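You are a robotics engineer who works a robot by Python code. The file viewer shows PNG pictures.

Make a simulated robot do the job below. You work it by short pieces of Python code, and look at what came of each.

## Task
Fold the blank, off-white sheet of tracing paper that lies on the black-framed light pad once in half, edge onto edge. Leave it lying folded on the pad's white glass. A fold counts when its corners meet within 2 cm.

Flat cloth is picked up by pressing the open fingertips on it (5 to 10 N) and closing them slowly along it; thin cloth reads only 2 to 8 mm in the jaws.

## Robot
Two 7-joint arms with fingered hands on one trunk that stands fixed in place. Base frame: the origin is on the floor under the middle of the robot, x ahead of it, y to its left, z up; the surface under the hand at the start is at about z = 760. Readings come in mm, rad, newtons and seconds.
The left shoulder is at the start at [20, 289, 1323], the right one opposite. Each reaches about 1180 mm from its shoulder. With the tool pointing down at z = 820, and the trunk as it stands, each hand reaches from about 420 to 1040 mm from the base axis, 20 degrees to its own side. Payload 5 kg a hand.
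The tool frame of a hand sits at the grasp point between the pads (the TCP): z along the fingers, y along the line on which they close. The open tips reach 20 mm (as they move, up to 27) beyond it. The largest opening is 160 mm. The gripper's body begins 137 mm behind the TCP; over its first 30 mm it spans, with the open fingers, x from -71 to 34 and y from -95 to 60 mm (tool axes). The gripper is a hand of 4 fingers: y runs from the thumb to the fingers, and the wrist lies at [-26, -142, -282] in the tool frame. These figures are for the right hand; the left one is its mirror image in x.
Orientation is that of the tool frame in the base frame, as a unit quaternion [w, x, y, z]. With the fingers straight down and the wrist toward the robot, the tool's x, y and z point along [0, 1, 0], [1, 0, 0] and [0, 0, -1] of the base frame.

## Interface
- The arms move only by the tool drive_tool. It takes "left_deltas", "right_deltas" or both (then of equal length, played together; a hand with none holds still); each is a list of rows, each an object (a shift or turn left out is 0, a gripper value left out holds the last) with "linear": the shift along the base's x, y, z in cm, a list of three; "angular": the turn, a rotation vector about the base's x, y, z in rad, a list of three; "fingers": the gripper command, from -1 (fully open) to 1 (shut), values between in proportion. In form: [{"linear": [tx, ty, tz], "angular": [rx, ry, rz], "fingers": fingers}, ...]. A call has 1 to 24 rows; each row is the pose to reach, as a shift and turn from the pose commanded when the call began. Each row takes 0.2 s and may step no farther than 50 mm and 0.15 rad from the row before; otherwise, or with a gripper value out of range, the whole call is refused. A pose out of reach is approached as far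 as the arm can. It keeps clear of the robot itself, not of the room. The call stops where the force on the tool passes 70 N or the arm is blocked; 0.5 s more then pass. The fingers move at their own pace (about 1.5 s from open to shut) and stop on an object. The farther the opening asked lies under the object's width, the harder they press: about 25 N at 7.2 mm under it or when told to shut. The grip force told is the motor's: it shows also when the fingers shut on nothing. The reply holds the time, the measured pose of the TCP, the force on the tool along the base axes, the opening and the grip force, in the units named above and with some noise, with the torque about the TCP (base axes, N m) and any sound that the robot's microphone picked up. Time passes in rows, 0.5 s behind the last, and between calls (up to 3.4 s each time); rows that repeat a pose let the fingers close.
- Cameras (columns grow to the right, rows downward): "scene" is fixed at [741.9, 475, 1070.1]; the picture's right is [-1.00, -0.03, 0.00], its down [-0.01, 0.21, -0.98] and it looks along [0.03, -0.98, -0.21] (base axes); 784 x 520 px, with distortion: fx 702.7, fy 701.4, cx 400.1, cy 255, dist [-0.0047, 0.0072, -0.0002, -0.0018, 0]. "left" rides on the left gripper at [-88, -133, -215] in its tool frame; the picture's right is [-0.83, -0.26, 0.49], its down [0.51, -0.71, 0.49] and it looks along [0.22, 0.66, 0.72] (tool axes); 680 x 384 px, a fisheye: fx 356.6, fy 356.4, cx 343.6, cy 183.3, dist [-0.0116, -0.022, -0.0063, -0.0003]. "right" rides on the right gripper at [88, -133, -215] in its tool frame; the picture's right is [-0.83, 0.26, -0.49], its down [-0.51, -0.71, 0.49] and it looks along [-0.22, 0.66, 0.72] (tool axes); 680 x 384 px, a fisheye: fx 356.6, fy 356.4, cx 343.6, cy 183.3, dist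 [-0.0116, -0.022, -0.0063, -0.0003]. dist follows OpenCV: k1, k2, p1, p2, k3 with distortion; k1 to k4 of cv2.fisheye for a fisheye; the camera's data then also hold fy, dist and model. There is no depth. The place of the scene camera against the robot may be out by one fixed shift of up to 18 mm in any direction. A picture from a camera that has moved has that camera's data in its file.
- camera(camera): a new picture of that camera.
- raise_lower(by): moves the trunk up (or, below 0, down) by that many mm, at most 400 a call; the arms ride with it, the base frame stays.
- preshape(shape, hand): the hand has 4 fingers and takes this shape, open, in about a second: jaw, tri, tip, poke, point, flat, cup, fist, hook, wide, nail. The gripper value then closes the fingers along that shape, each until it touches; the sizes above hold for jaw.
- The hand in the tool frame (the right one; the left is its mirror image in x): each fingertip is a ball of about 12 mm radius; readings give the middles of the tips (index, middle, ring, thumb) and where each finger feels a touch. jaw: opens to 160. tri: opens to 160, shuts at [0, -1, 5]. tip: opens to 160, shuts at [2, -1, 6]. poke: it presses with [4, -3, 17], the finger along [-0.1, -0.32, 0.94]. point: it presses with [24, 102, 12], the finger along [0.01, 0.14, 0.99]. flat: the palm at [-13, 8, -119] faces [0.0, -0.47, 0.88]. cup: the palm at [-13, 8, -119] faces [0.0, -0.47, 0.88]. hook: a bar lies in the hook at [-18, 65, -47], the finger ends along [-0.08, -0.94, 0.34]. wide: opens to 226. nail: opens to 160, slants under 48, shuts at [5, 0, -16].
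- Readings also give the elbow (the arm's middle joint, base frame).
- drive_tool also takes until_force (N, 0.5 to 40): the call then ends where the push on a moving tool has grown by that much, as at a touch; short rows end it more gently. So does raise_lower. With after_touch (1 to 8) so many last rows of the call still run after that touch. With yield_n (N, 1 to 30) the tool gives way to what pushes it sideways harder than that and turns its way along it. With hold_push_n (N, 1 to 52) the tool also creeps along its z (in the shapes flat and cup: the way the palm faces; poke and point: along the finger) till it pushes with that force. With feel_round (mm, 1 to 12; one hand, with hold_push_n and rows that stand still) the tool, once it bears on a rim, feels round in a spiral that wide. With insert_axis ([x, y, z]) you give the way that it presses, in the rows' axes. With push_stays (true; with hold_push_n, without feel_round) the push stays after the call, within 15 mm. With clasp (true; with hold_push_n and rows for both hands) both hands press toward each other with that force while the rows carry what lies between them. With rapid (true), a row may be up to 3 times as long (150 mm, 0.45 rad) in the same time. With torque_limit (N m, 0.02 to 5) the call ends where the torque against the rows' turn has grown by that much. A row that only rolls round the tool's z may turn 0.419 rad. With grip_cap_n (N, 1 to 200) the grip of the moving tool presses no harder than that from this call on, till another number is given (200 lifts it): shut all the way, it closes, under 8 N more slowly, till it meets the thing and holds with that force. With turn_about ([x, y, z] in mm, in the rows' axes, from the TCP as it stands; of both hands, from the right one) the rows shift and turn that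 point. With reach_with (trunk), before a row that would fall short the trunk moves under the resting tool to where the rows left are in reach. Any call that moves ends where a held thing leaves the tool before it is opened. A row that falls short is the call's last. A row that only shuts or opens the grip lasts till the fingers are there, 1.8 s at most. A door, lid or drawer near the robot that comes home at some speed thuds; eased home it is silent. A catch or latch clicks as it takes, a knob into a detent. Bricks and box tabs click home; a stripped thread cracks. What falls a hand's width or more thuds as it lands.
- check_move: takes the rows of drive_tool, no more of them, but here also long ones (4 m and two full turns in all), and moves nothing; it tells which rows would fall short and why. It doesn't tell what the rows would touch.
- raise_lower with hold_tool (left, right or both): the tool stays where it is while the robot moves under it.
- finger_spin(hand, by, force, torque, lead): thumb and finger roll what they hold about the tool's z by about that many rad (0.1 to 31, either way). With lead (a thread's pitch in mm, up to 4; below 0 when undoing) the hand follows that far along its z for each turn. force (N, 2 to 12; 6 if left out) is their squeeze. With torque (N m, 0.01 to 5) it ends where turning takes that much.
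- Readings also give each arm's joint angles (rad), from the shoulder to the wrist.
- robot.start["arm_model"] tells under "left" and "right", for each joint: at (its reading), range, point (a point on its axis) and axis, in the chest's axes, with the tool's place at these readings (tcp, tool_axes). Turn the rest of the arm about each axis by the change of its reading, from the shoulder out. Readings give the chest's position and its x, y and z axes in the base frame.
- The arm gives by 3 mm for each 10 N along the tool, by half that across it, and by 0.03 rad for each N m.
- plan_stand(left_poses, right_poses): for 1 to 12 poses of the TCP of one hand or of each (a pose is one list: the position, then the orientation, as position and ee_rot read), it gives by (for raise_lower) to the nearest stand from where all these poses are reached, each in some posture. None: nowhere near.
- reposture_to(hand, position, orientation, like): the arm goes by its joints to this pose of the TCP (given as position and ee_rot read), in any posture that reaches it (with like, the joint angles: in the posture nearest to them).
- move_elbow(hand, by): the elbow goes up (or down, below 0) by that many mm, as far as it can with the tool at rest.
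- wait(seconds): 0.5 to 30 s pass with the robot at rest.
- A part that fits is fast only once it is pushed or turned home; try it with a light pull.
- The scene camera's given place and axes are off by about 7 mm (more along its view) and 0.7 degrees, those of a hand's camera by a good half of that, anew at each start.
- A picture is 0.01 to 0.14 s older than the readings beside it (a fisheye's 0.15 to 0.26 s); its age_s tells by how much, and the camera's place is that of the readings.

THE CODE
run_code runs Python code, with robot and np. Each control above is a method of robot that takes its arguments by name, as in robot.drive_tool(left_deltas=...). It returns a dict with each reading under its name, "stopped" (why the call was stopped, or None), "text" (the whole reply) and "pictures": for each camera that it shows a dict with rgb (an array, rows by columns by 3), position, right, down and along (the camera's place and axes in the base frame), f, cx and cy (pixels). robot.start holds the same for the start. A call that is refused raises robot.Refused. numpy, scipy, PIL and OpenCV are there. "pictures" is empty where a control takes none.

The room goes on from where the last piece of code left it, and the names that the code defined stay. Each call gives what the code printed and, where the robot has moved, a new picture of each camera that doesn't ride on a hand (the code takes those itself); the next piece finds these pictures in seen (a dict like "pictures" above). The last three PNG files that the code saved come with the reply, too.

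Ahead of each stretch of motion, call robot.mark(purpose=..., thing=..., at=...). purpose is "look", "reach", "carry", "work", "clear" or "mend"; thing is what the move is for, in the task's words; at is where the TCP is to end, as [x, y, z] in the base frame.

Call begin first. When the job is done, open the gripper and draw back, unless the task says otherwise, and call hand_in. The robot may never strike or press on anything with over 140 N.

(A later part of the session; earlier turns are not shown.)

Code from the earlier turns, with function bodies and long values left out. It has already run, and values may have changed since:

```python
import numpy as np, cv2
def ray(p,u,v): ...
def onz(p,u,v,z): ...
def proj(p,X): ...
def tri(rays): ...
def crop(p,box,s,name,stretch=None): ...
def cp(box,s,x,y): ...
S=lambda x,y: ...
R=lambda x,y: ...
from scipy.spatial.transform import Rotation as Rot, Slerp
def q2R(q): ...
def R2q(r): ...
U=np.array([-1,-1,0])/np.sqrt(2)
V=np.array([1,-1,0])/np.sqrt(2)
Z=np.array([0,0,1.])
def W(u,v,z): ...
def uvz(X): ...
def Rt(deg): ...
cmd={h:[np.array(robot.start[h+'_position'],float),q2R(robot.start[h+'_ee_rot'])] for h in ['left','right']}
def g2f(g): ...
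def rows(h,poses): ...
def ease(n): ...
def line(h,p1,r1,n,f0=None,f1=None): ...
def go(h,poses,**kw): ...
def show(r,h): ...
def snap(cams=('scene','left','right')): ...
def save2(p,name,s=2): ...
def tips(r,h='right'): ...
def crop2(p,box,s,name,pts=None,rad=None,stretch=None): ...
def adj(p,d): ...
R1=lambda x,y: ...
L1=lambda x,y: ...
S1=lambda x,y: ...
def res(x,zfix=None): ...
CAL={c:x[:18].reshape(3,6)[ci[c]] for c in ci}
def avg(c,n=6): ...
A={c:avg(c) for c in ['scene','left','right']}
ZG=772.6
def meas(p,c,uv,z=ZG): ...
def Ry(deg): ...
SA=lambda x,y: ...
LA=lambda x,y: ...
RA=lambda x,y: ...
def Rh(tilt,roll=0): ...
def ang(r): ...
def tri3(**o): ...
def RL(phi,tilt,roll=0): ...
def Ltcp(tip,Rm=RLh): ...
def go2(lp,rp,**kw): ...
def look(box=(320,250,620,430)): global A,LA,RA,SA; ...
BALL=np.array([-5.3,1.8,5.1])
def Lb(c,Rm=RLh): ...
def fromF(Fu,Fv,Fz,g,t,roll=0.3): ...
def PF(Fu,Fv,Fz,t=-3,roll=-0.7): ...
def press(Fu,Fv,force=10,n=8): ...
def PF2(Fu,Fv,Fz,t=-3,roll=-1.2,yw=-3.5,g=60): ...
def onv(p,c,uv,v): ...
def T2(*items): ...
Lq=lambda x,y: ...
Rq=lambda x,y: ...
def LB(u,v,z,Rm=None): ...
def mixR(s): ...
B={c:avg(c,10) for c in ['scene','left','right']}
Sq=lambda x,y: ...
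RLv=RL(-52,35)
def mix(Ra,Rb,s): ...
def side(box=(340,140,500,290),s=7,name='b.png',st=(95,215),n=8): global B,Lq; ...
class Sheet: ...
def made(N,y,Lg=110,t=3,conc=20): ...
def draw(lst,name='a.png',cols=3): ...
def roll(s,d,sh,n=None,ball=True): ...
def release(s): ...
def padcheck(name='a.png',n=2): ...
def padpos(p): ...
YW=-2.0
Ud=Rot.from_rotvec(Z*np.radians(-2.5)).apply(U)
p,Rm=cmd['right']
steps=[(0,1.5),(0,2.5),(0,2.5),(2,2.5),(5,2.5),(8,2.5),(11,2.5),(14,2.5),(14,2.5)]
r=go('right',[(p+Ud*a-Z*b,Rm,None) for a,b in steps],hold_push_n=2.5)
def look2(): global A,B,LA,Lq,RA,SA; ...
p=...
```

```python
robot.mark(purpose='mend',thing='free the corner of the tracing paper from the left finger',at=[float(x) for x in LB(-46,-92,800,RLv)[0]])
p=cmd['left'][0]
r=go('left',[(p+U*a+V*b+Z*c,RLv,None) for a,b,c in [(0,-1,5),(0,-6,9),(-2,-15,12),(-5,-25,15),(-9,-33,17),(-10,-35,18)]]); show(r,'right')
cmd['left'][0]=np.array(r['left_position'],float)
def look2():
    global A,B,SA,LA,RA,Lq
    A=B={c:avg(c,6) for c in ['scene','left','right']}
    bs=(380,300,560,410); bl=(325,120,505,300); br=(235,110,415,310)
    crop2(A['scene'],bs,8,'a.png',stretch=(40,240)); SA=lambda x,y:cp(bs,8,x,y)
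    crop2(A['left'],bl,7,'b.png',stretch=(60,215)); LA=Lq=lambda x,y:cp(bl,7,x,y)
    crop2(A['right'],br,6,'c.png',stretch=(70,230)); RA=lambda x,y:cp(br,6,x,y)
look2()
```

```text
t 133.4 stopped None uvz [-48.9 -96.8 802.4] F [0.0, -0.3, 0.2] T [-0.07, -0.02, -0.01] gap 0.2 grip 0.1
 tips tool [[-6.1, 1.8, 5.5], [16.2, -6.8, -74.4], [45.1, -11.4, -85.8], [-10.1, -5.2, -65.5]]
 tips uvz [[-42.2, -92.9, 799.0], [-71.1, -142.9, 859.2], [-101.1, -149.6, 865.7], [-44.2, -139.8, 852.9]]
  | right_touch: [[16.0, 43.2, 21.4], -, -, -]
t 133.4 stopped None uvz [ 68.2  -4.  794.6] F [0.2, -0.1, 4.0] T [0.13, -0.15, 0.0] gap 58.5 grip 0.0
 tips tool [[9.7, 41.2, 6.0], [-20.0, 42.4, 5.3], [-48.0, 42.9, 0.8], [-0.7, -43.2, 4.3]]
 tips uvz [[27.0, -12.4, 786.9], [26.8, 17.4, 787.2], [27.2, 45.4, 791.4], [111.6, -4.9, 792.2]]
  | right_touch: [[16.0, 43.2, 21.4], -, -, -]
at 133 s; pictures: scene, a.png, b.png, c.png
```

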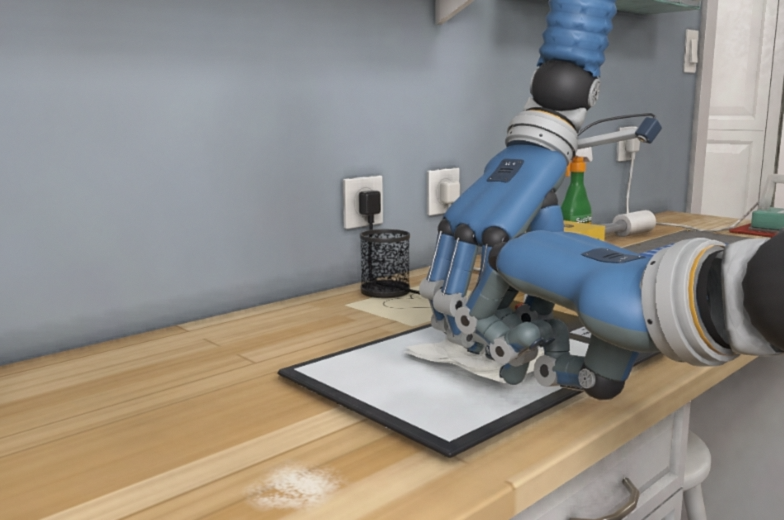

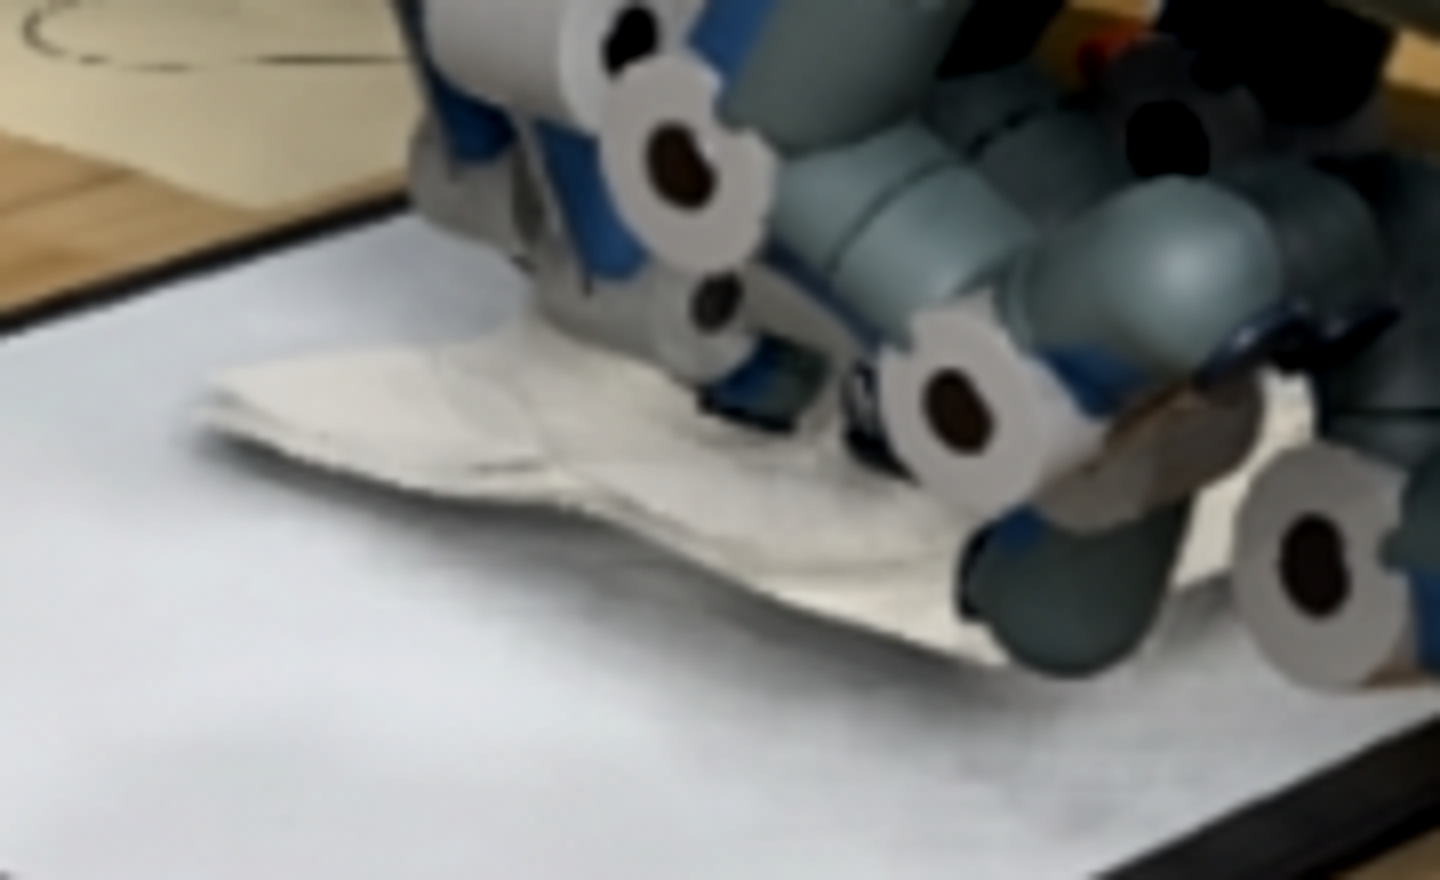

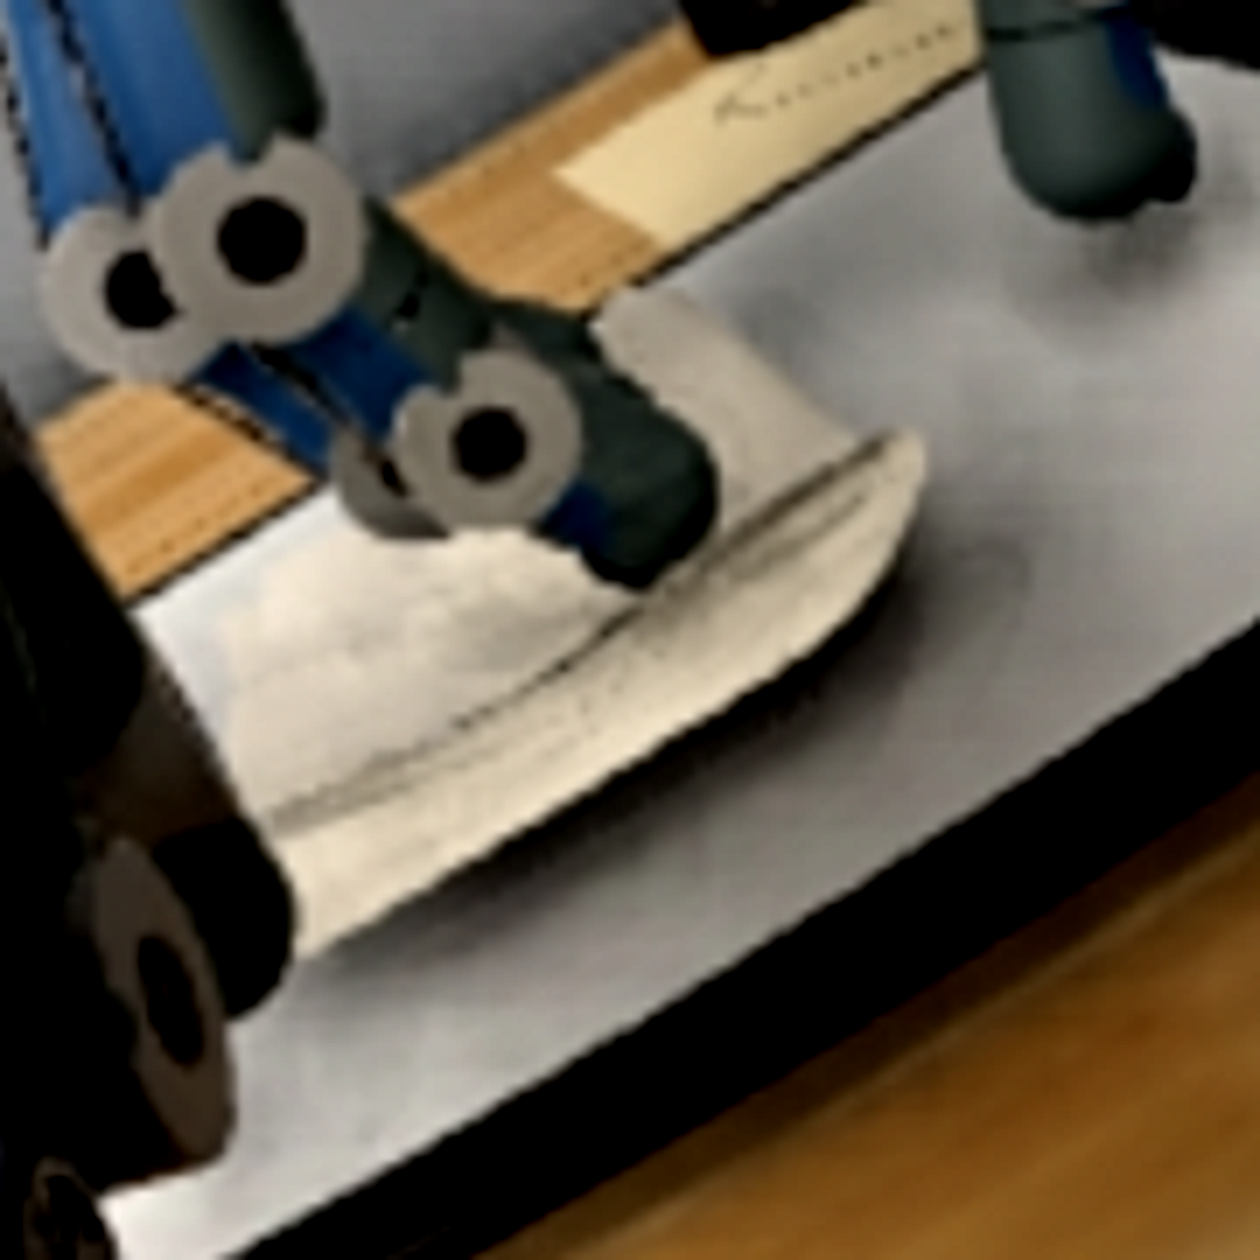

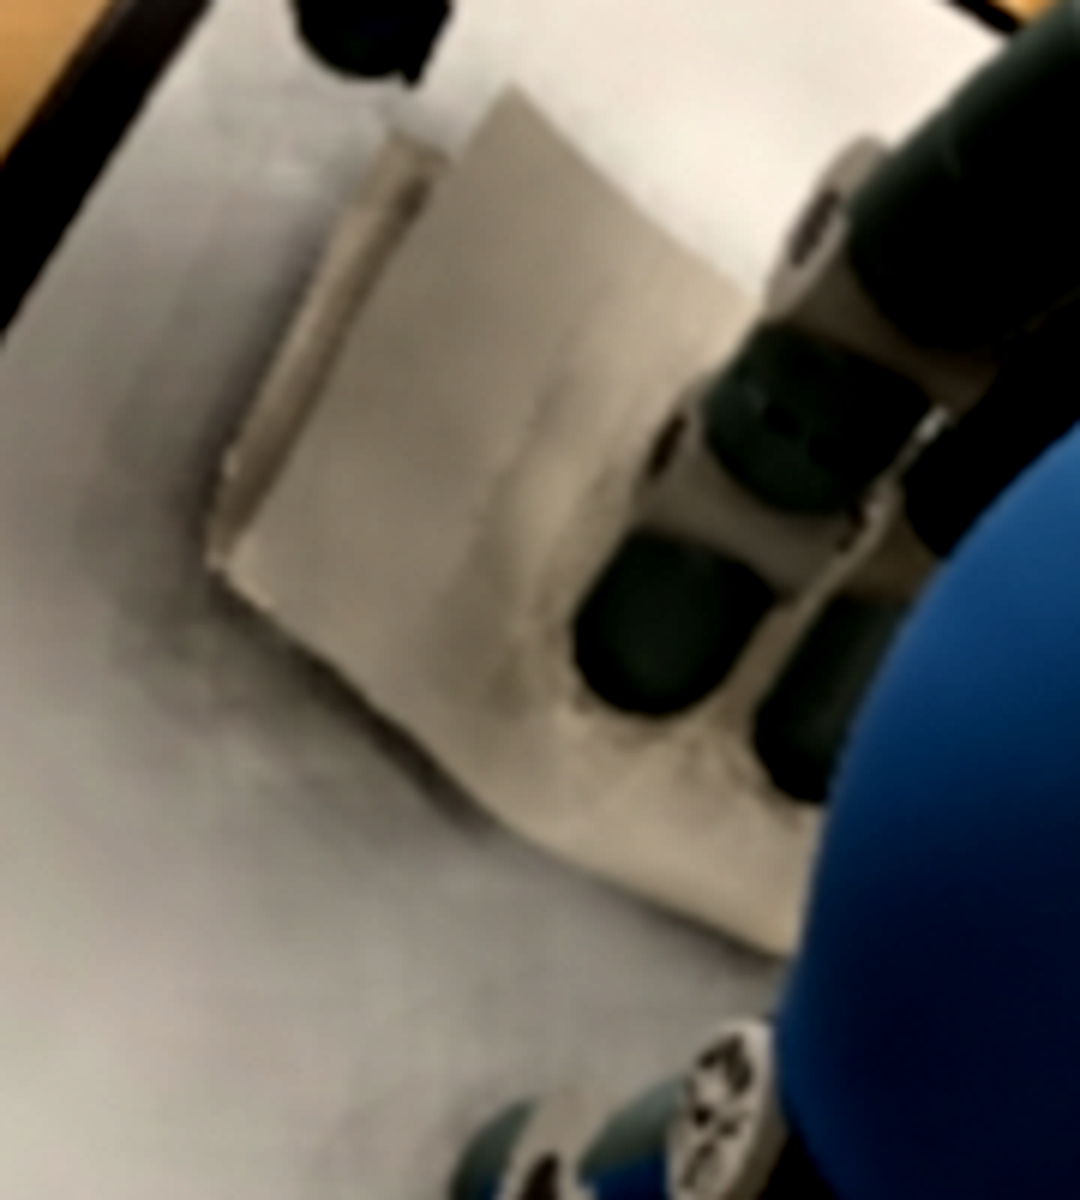

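```python
pl=np.array(r['left_position'],float); Rl=q2R(r['left_ee_rot']); tip=pl+Rl.apply(BALL)
def ontoolx(c,px,x):
    o,d=ray(adj(A[c],CAL[c]),*px); ol=Rl.inv().apply(o-pl); dl=Rl.inv().apply(d); t=(x-ol[0])/dl[0]; P=ol+dl*t
    return P.round(0),(uvz(pl+Rl.apply(P))-uvz(tip)).round(0)
print('ring PIP',ontoolx('scene',SA(680,165),57)); print('ring DIP',ontoolx('scene',SA(955,410),57))
print('middle PIP?',ontoolx('scene',SA(1168,140),28), ontoolx('scene',SA(1168,140),6))
crop2(A['right'],(220,30,460,200),5,'c.png'); crop2(A['scene'],(400,200,640,420),5,'a.png')
print('right index PIP',onv(A['left'],'left',LA(262,240),-24),'DIP',onv(A['left'],'left',LA(490,442),-23))
print('top near corner',[onv(A['right'],'right',RA(512,85),v) for v in (-70,-65,-60)])
print('bottom near corner',tri3(right=(395,130),scene=(1003,665)))
print('apex near',tri3(left=(915,440),right=(218,565)))
```

```text
ring PIP (array([ 57.,  44., -47.]), array([-62.,  12.,  67.]))
ring DIP (array([ 57.,  -2., -59.]), array([-67., -33.,  50.]))
middle PIP? (array([ 28.,  10., -83.]), array([-39., -40.,  76.])) (array([  6.,  21., -63.]), array([-14., -22.,  67.]))
right index PIP [  5.4 -24.  845.7] DIP [ 16.1 -23.  806.5]
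top near corner [array([ -1.7, -70. , 833.6]), array([-42.6, -65. , 794.3]), array([-83.4, -60. , 754.9])]
bottom near corner (array([-34.4, -76.6, 782. ]), [0.5, 0.5])
apex near (array([ 56.3, -74.1, 794.1]), [0.0, 0.0])
at 133 s; pictures: c.png, a.png
```

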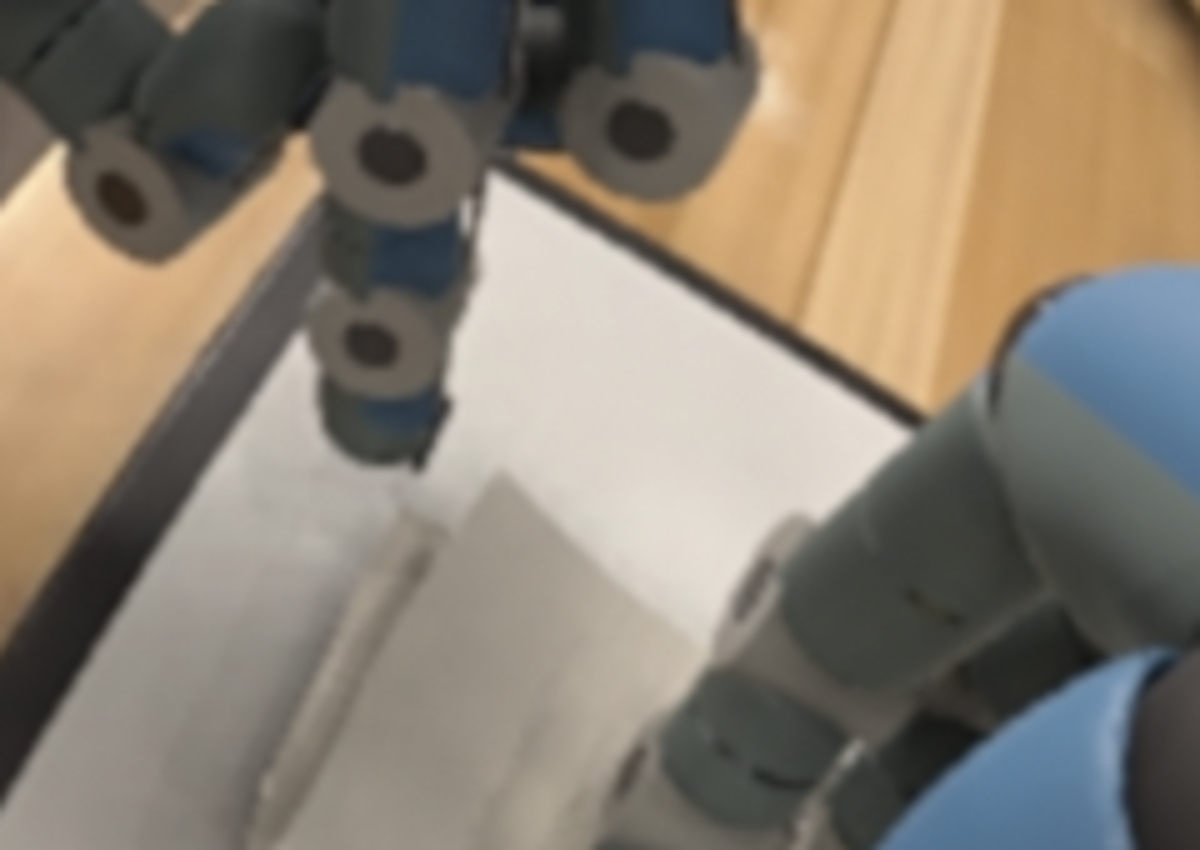

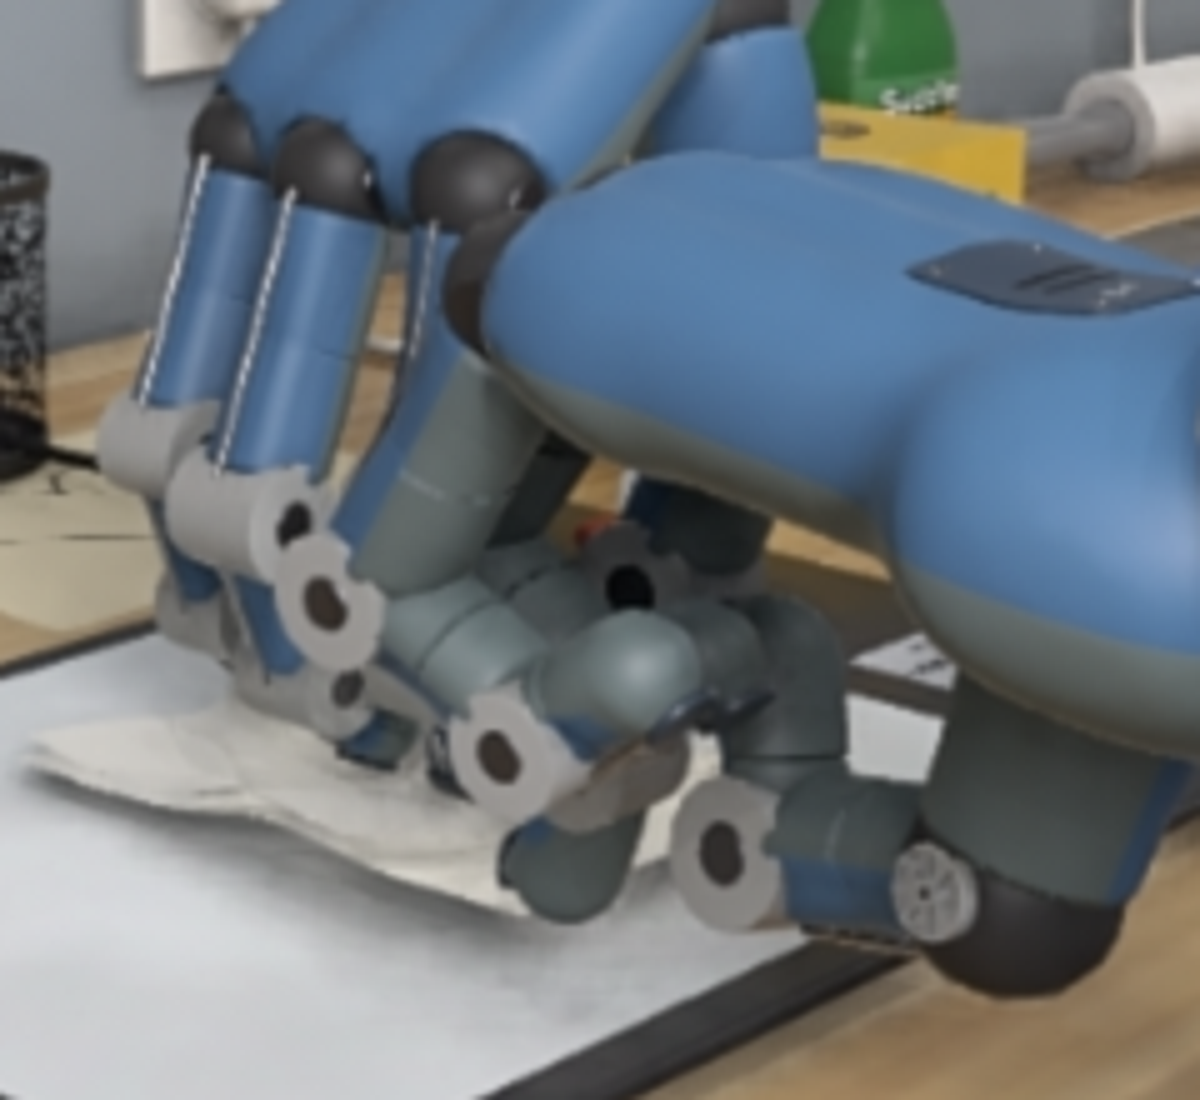

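```python
robot.mark(purpose='reach',thing='free edge of the upper layer of the tracing paper',at=[float(x) for x in PF2(2,-3,874,t=-3,roll=-1,yw=YW)[0]])
path=[(27,-2,791),(27,-2,799),(28,-2,812),(28,-2,828),(26,-2,844),(21,-2,858),(13,-2,868),(6,-2,874),(3,-2,876)]
ps=[PF2(u,v,z,t=-3,roll=-1,yw=YW)[:2]+(None,) for u,v,z in path]
r=go('right',ps); ang(r); look(box=(300,200,620,430))
```

```text
t 135.6 stopped None uvz [ 46.2  -4.  882.9] F [0.0, 0.0, 0.6] T [-0.03, 0.0, 0.01] gap 59.0 grip 0.1
 tips tool [[10.9, 41.7, 6.1], [-19.5, 43.3, 5.6], [-48.0, 42.9, 0.8], [-0.7, -43.2, 4.3]]
 tips uvz [[4.5, -13.5, 874.9], [4.0, 17.0, 874.7], [5.3, 45.5, 879.0], [89.5, -5.0, 880.8]]
tilt -2.97 roll -1.09 | torque V -0.021 U 0.021 | force U 0.0 V 0.0 Z 0.6
at 136 s; pictures: scene, a.png, b.png, c.png
```

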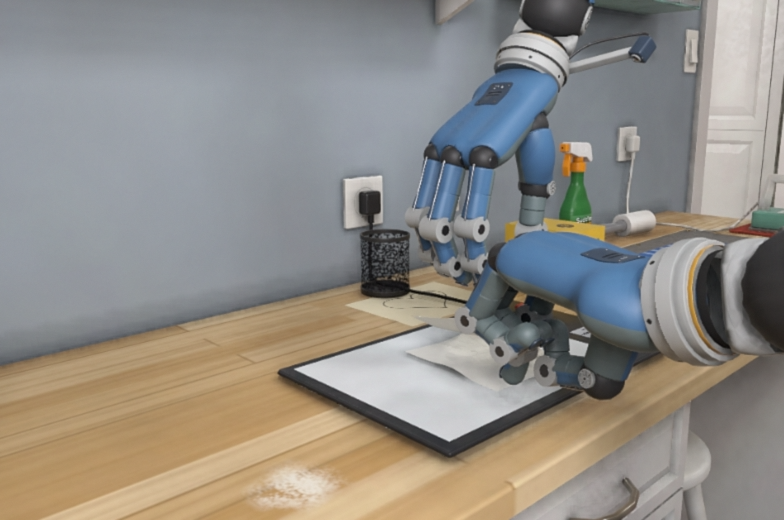

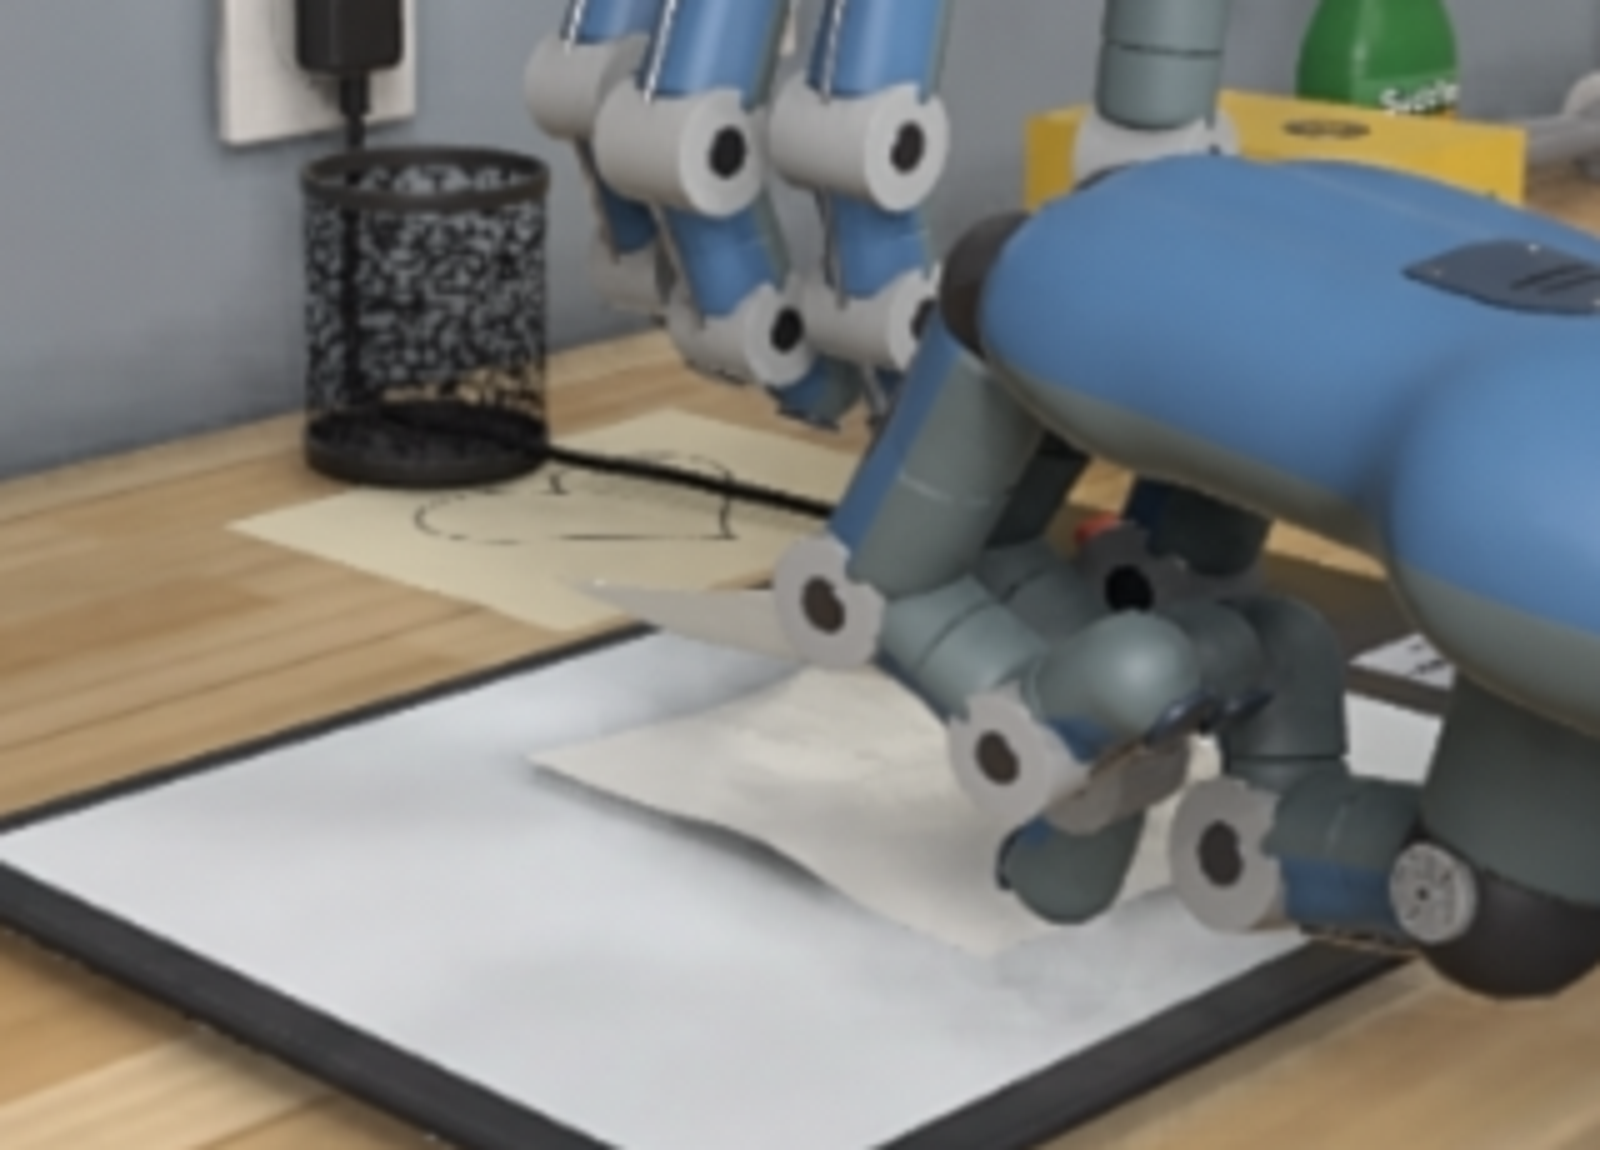

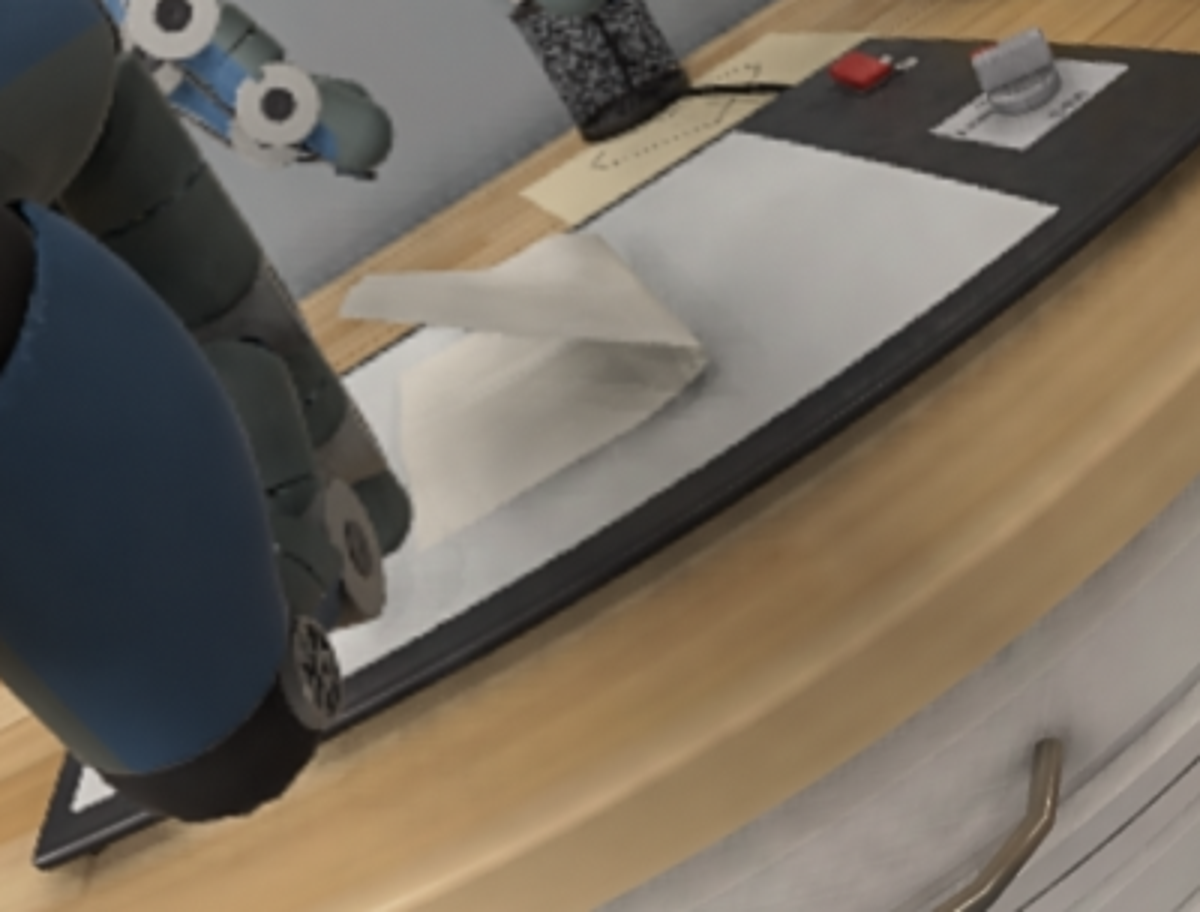

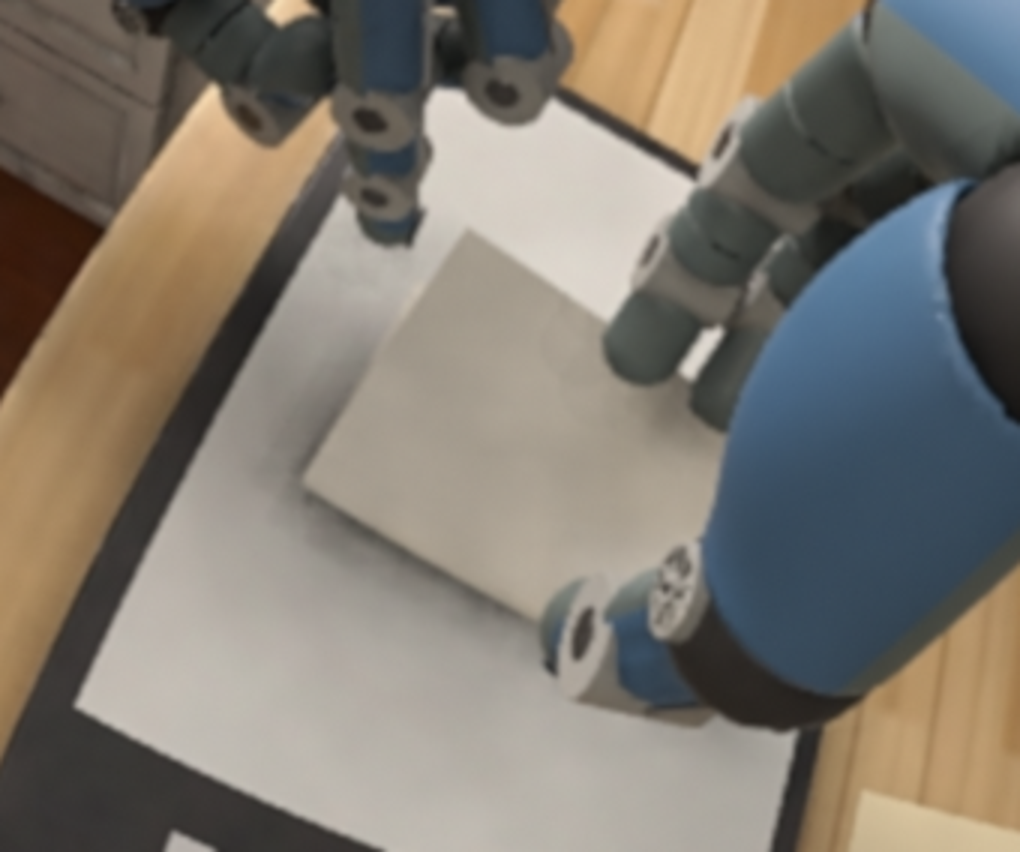

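```python
print('top near corner',tri3(left=(340,316),right=(468,229)))
print('top far corner',tri3(left=(362,278),scene=(565,581)))
print('bottom near corner',tri3(left=(422,552),scene=(985,953)))
print('bottom far corner',tri3(left=(403,375),scene=(525,757)))
print('apex near',tri3(left=(708,355),right=(303,482)))
side(box=(330,130,490,280),s=8,n=12)
crop2(B['right'],(215,160,385,330),7,'c.png',stretch=(110,225))
crop2(B['scene'],(390,295,550,400),9,'a.png',stretch=(110,235))
```

```text
top near corner (array([-20. , -69.3, 844. ]), [2.0, 2.0])
top far corner (array([-17.9,  74.4, 818.3]), [1.2, 1.2])
bottom near corner (array([-37. , -67.5, 772.4]), [0.4, 0.4])
bottom far corner (array([-26.2,  79.8, 774.6]), [0.8, 0.8])
apex near (array([ 54.8, -79.8, 783.5]), [2.9, 2.9])
at 136 s; pictures: b.png, c.png, a.png
```

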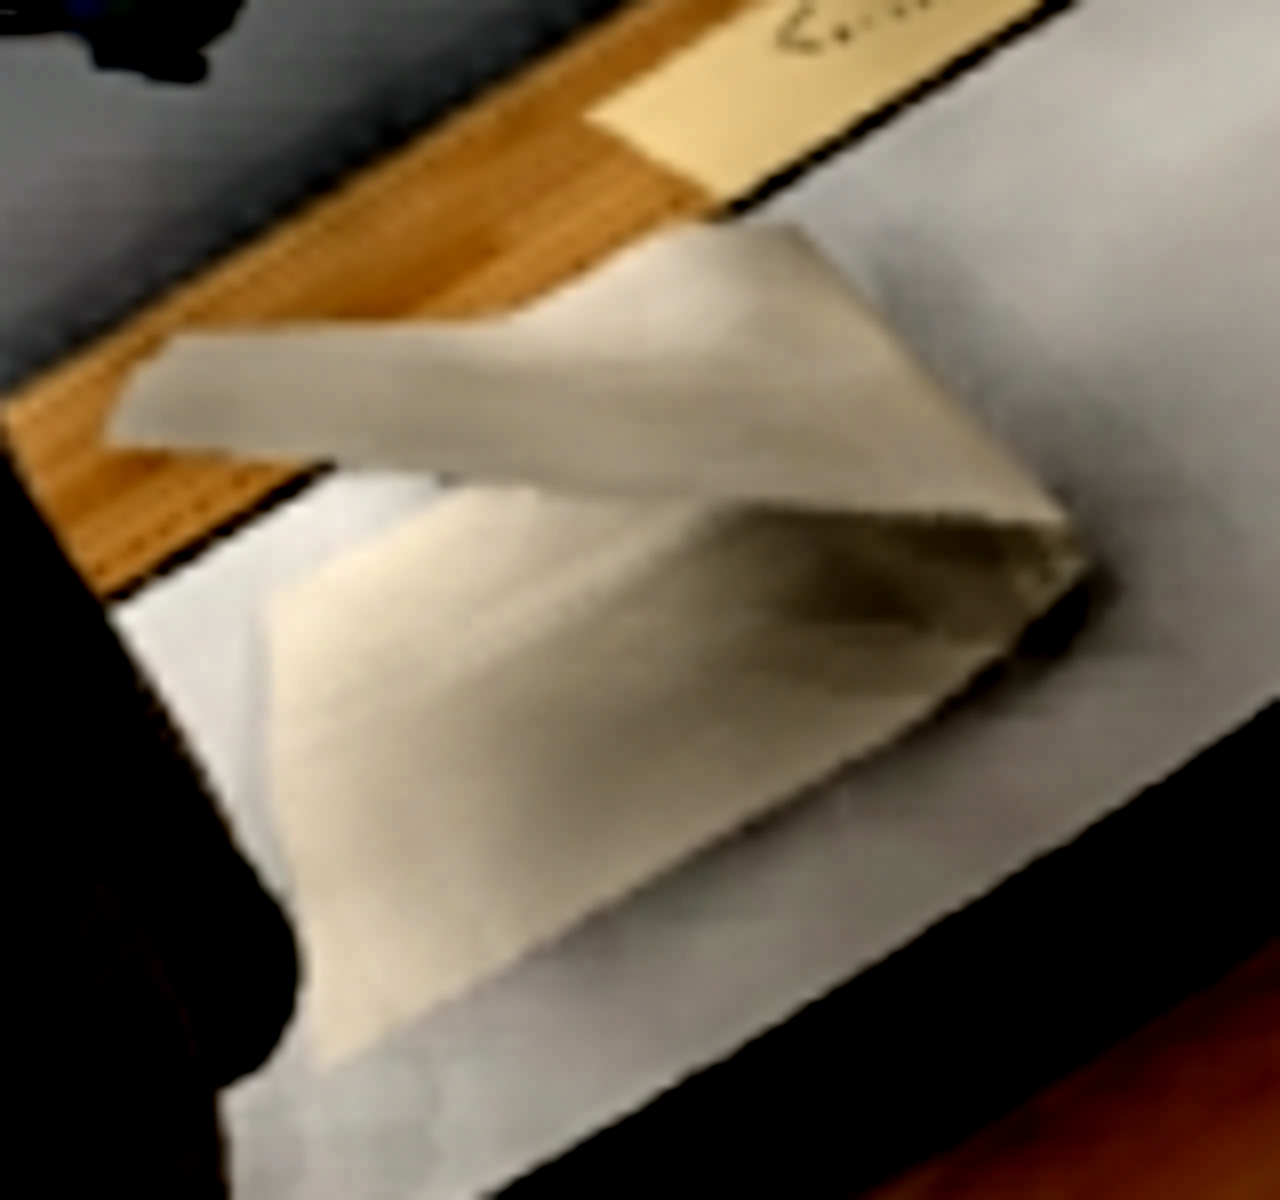

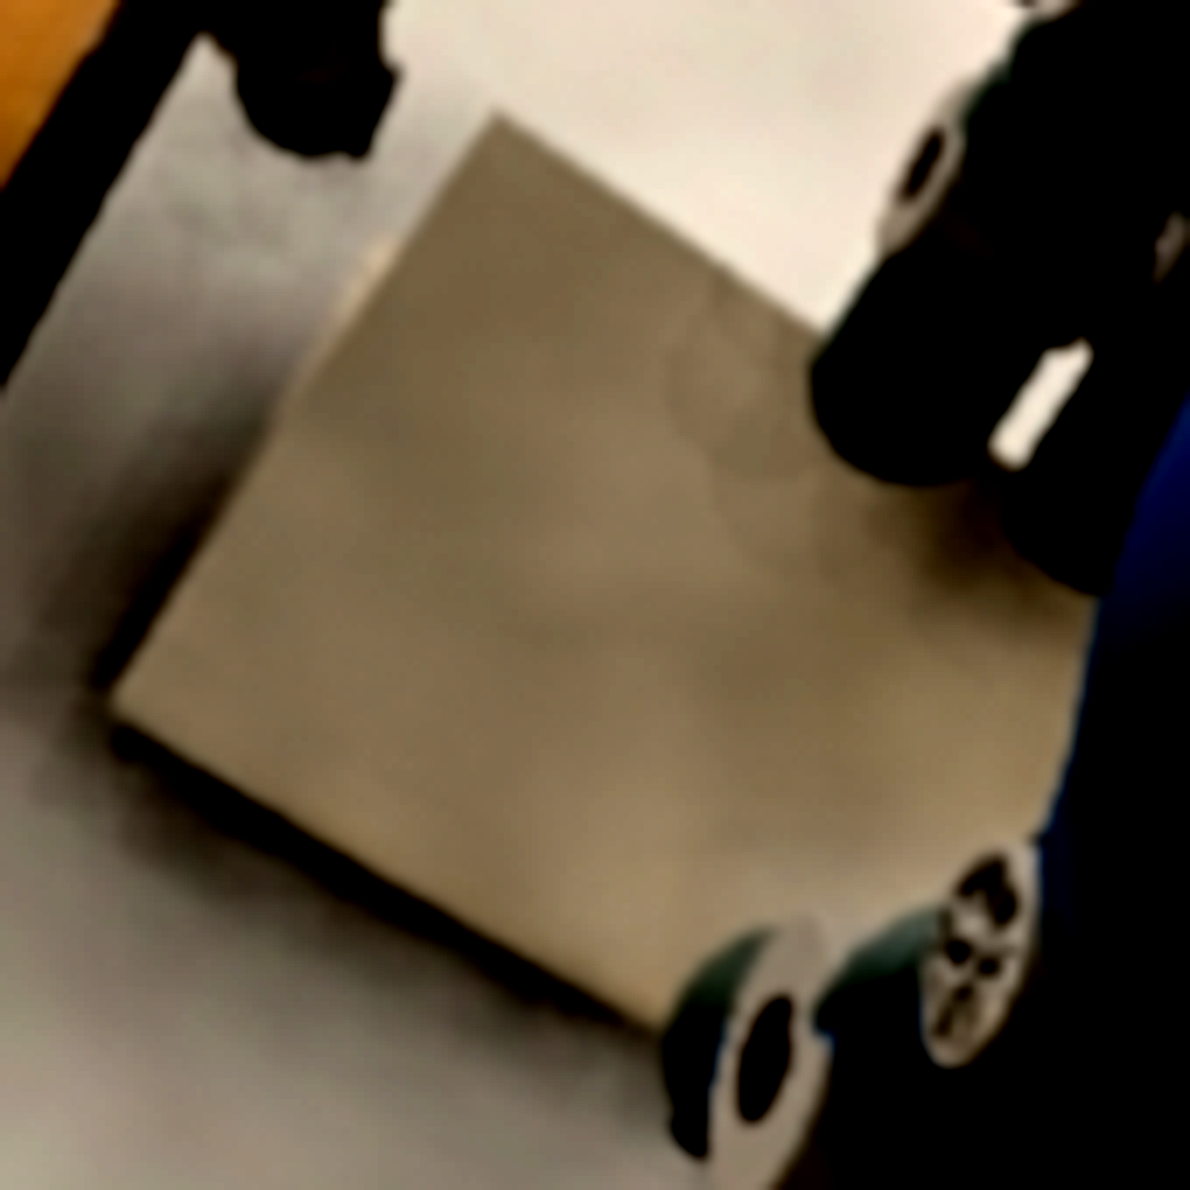

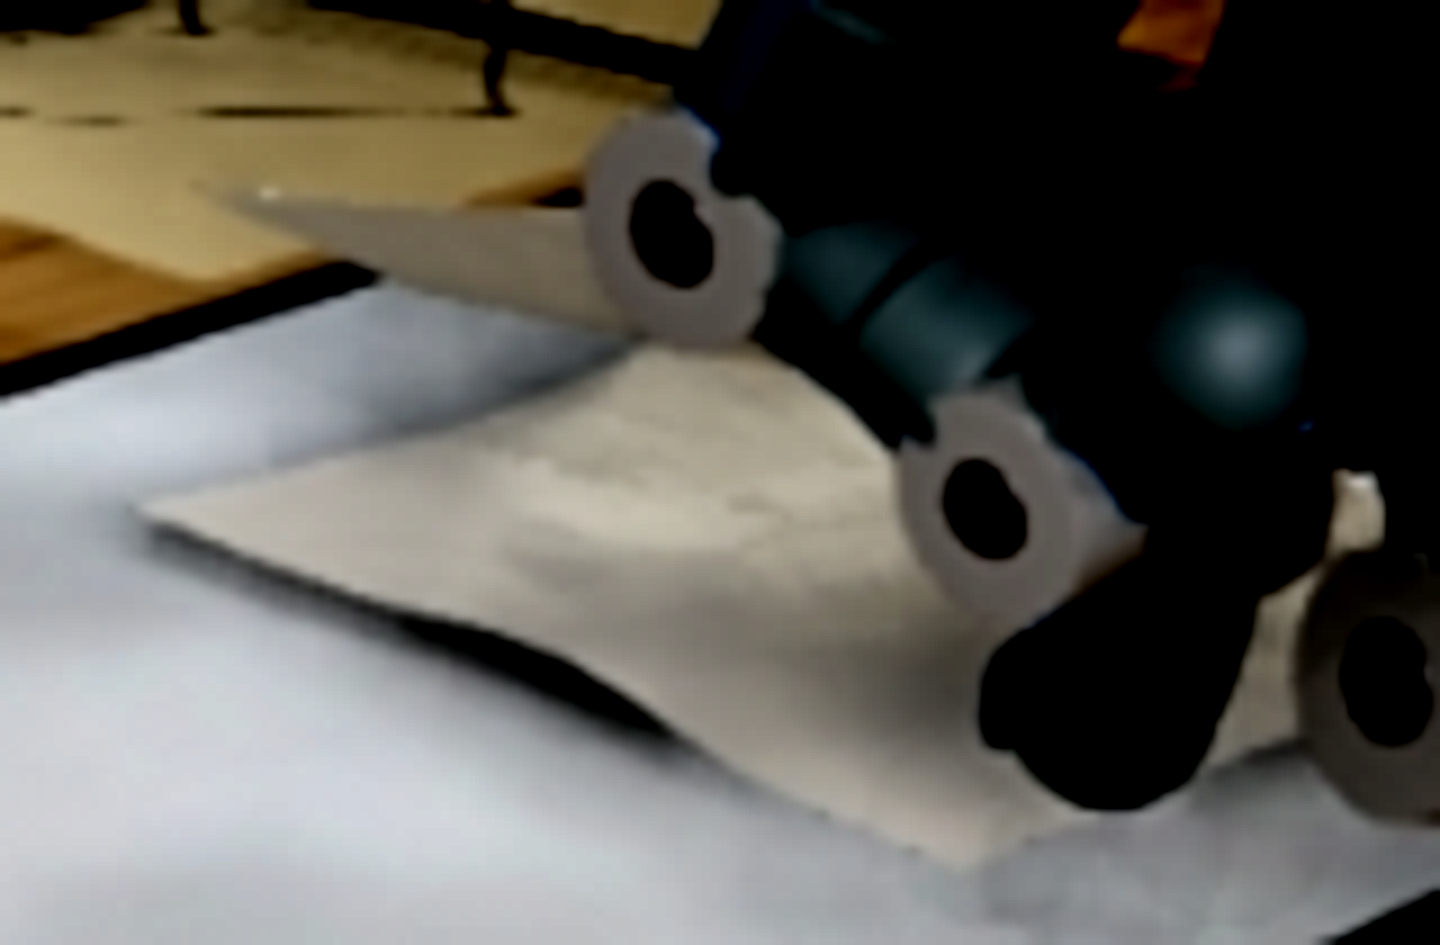

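```python
def trace(p,c,f,pts,v0,u0,sl):
    out=[]
    for q in pts:
        x=onv(p,c,f(*q),v0)
        for _ in range(3): x=onv(p,c,f(*q),v0+sl*(x[0]-u0))
        out.append(x-[0,0,ZG])
    out=np.array(out); s=np.r_[0,np.cumsum(np.linalg.norm(np.diff(out,axis=0),axis=1))]
    for a,b in zip(out,s): print(a.round(1),round(b,1))
print('far top'); trace(B['left'],'left',Lq,[(800,230),(745,222),(690,218),(620,258),(510,318)],78,-26,-.08)
print('near'); trace(B['left'],'left',Lq,[(105,442),(250,457),(400,470),(550,487),(700,500),(850,508),(980,518),(1060,527),(1090,560),(1040,612),(980,665),(880,740),(700,855),(500,965),(325,1070)],-69,-37,-.08)
S9=lambda x,y:cp((390,295),9,x,y)
print('far bottom (scene)'); trace(B['scene'],'scene',S9,[(135,510),(300,462),(450,425),(560,385),(640,345)],78,-26,-.08)
print('far top (scene)'); trace(B['scene'],'scene',S9,[(205,188),(300,245),(400,280),(520,310),(630,335)],78,-26,-.08)
```

```text
far top
[70.8 70.3  9.7] 0.0
[64.3 70.8 15.3] 8.6
[57.6 71.3 20.3] 17.0
[45.6 72.3 20.7] 29.0
[27.  73.8 21.8] 47.7
near
[-18.4 -70.5  70.7] 0.0
[ -7.6 -71.4  61.9] 14.0
[  3.9 -72.3  52.9] 28.6
[ 15.2 -73.2  43.5] 43.3
[ 27.  -74.1  34.3] 58.3
[ 39.2 -75.1  25.4] 73.4
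[ 49.9 -76.   17.1] 87.0
[ 56.6 -76.5  11.6] 95.7
[ 57.7 -76.6   6.8] 100.6
[ 50.6 -76.    4.8] 108.0
[ 42.7 -75.4   3.3] 116.1
[ 30.1 -74.4   2. ] 128.8
[  8.4 -72.6   1.3] 150.6
[-15.1 -70.8   1.9] 174.2
[-36.6 -69.    1.3] 195.7
far bottom (scene)
[-27.8  78.2   1.8] 0.0
[ 1.  75.8  1.7] 28.9
[28.3 73.7  0.7] 56.3
[49.  72.   1.9] 77.1
[64.5 70.8  4.3] 92.8
far top (scene)
[-15.7  77.2  43.7] 0.0
[ 0.9 75.8 32.4] 20.1
[18.9 74.4 23.6] 40.2
[41.3 72.6 14.5] 64.5
[62.5 70.9  6.2] 87.3
at 136 s; pictures: none, as the robot has not moved
```

```python
R7=lambda x,y:cp((215,160),7,x,y)
for p in [(112,700),(300,830),(480,940),(650,1030)]:
    print([uvz(meas(B['right'],'right',R7(*p),z)).round(0).tolist() for z in (ZG+5,ZG+9)])
YW=-4.3
robot.mark(purpose='work',thing='pinch up the fold of the tracing paper to set it, near half',at=[float(x) for x in PF2(38,-36,788.5,t=2,roll=-2.5,yw=YW,g=10)[0]])
path=[(8,-7,872,-2,-1.2,-2.5,57),(15,-16,862,-1,-1.6,-3,52),(21,-26,848,0.5,-2,-3.7,46),(24,-32,834,1.5,-2.4,YW,42),(22,-34,821,2,-2.5,YW,38),(18,-34,810,2,-2.5,YW,38),(15,-34,801,2,-2.5,YW,38),(13.5,-34,795,2,-2.5,YW,38),(13,-34,792,2,-2.5,YW,38)]
ps=[PF2(u,v,z,t=t,roll=ro,yw=y,g=g) for u,v,z,t,ro,y,g in path]
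r=go('right',ps); ang(r); look2()
```

```text
[[49.0, -79.0, 778.0], [51.0, -79.0, 782.0]]
[[54.0, -48.0, 778.0], [56.0, -48.0, 782.0]]
[[58.0, -18.0, 778.0], [59.0, -19.0, 782.0]]
[[60.0, 10.0, 778.0], [62.0, 8.0, 782.0]]
t 138.5 stopped None uvz [ 45.2 -35.9 795.7] F [0.1, -0.3, 0.5] T [-0.01, -0.01, -0.02] gap 37.3 grip 0.2
 tips tool [[9.6, 31.1, 7.9], [-18.9, 30.8, 8.2], [-48.4, 31.8, 1.2], [-0.9, -33.8, 5.1]]
 tips uvz [[13.1, -43.1, 789.3], [15.7, -14.7, 788.0], [17.4, 14.9, 794.0], [78.7, -37.9, 789.3]]
tilt 2.17 roll -1.93 | torque V 0.000 U 0.014 | force U 0.1 V 0.3 Z 0.5
at 138 s; pictures: scene, a.png, b.png, c.png
```

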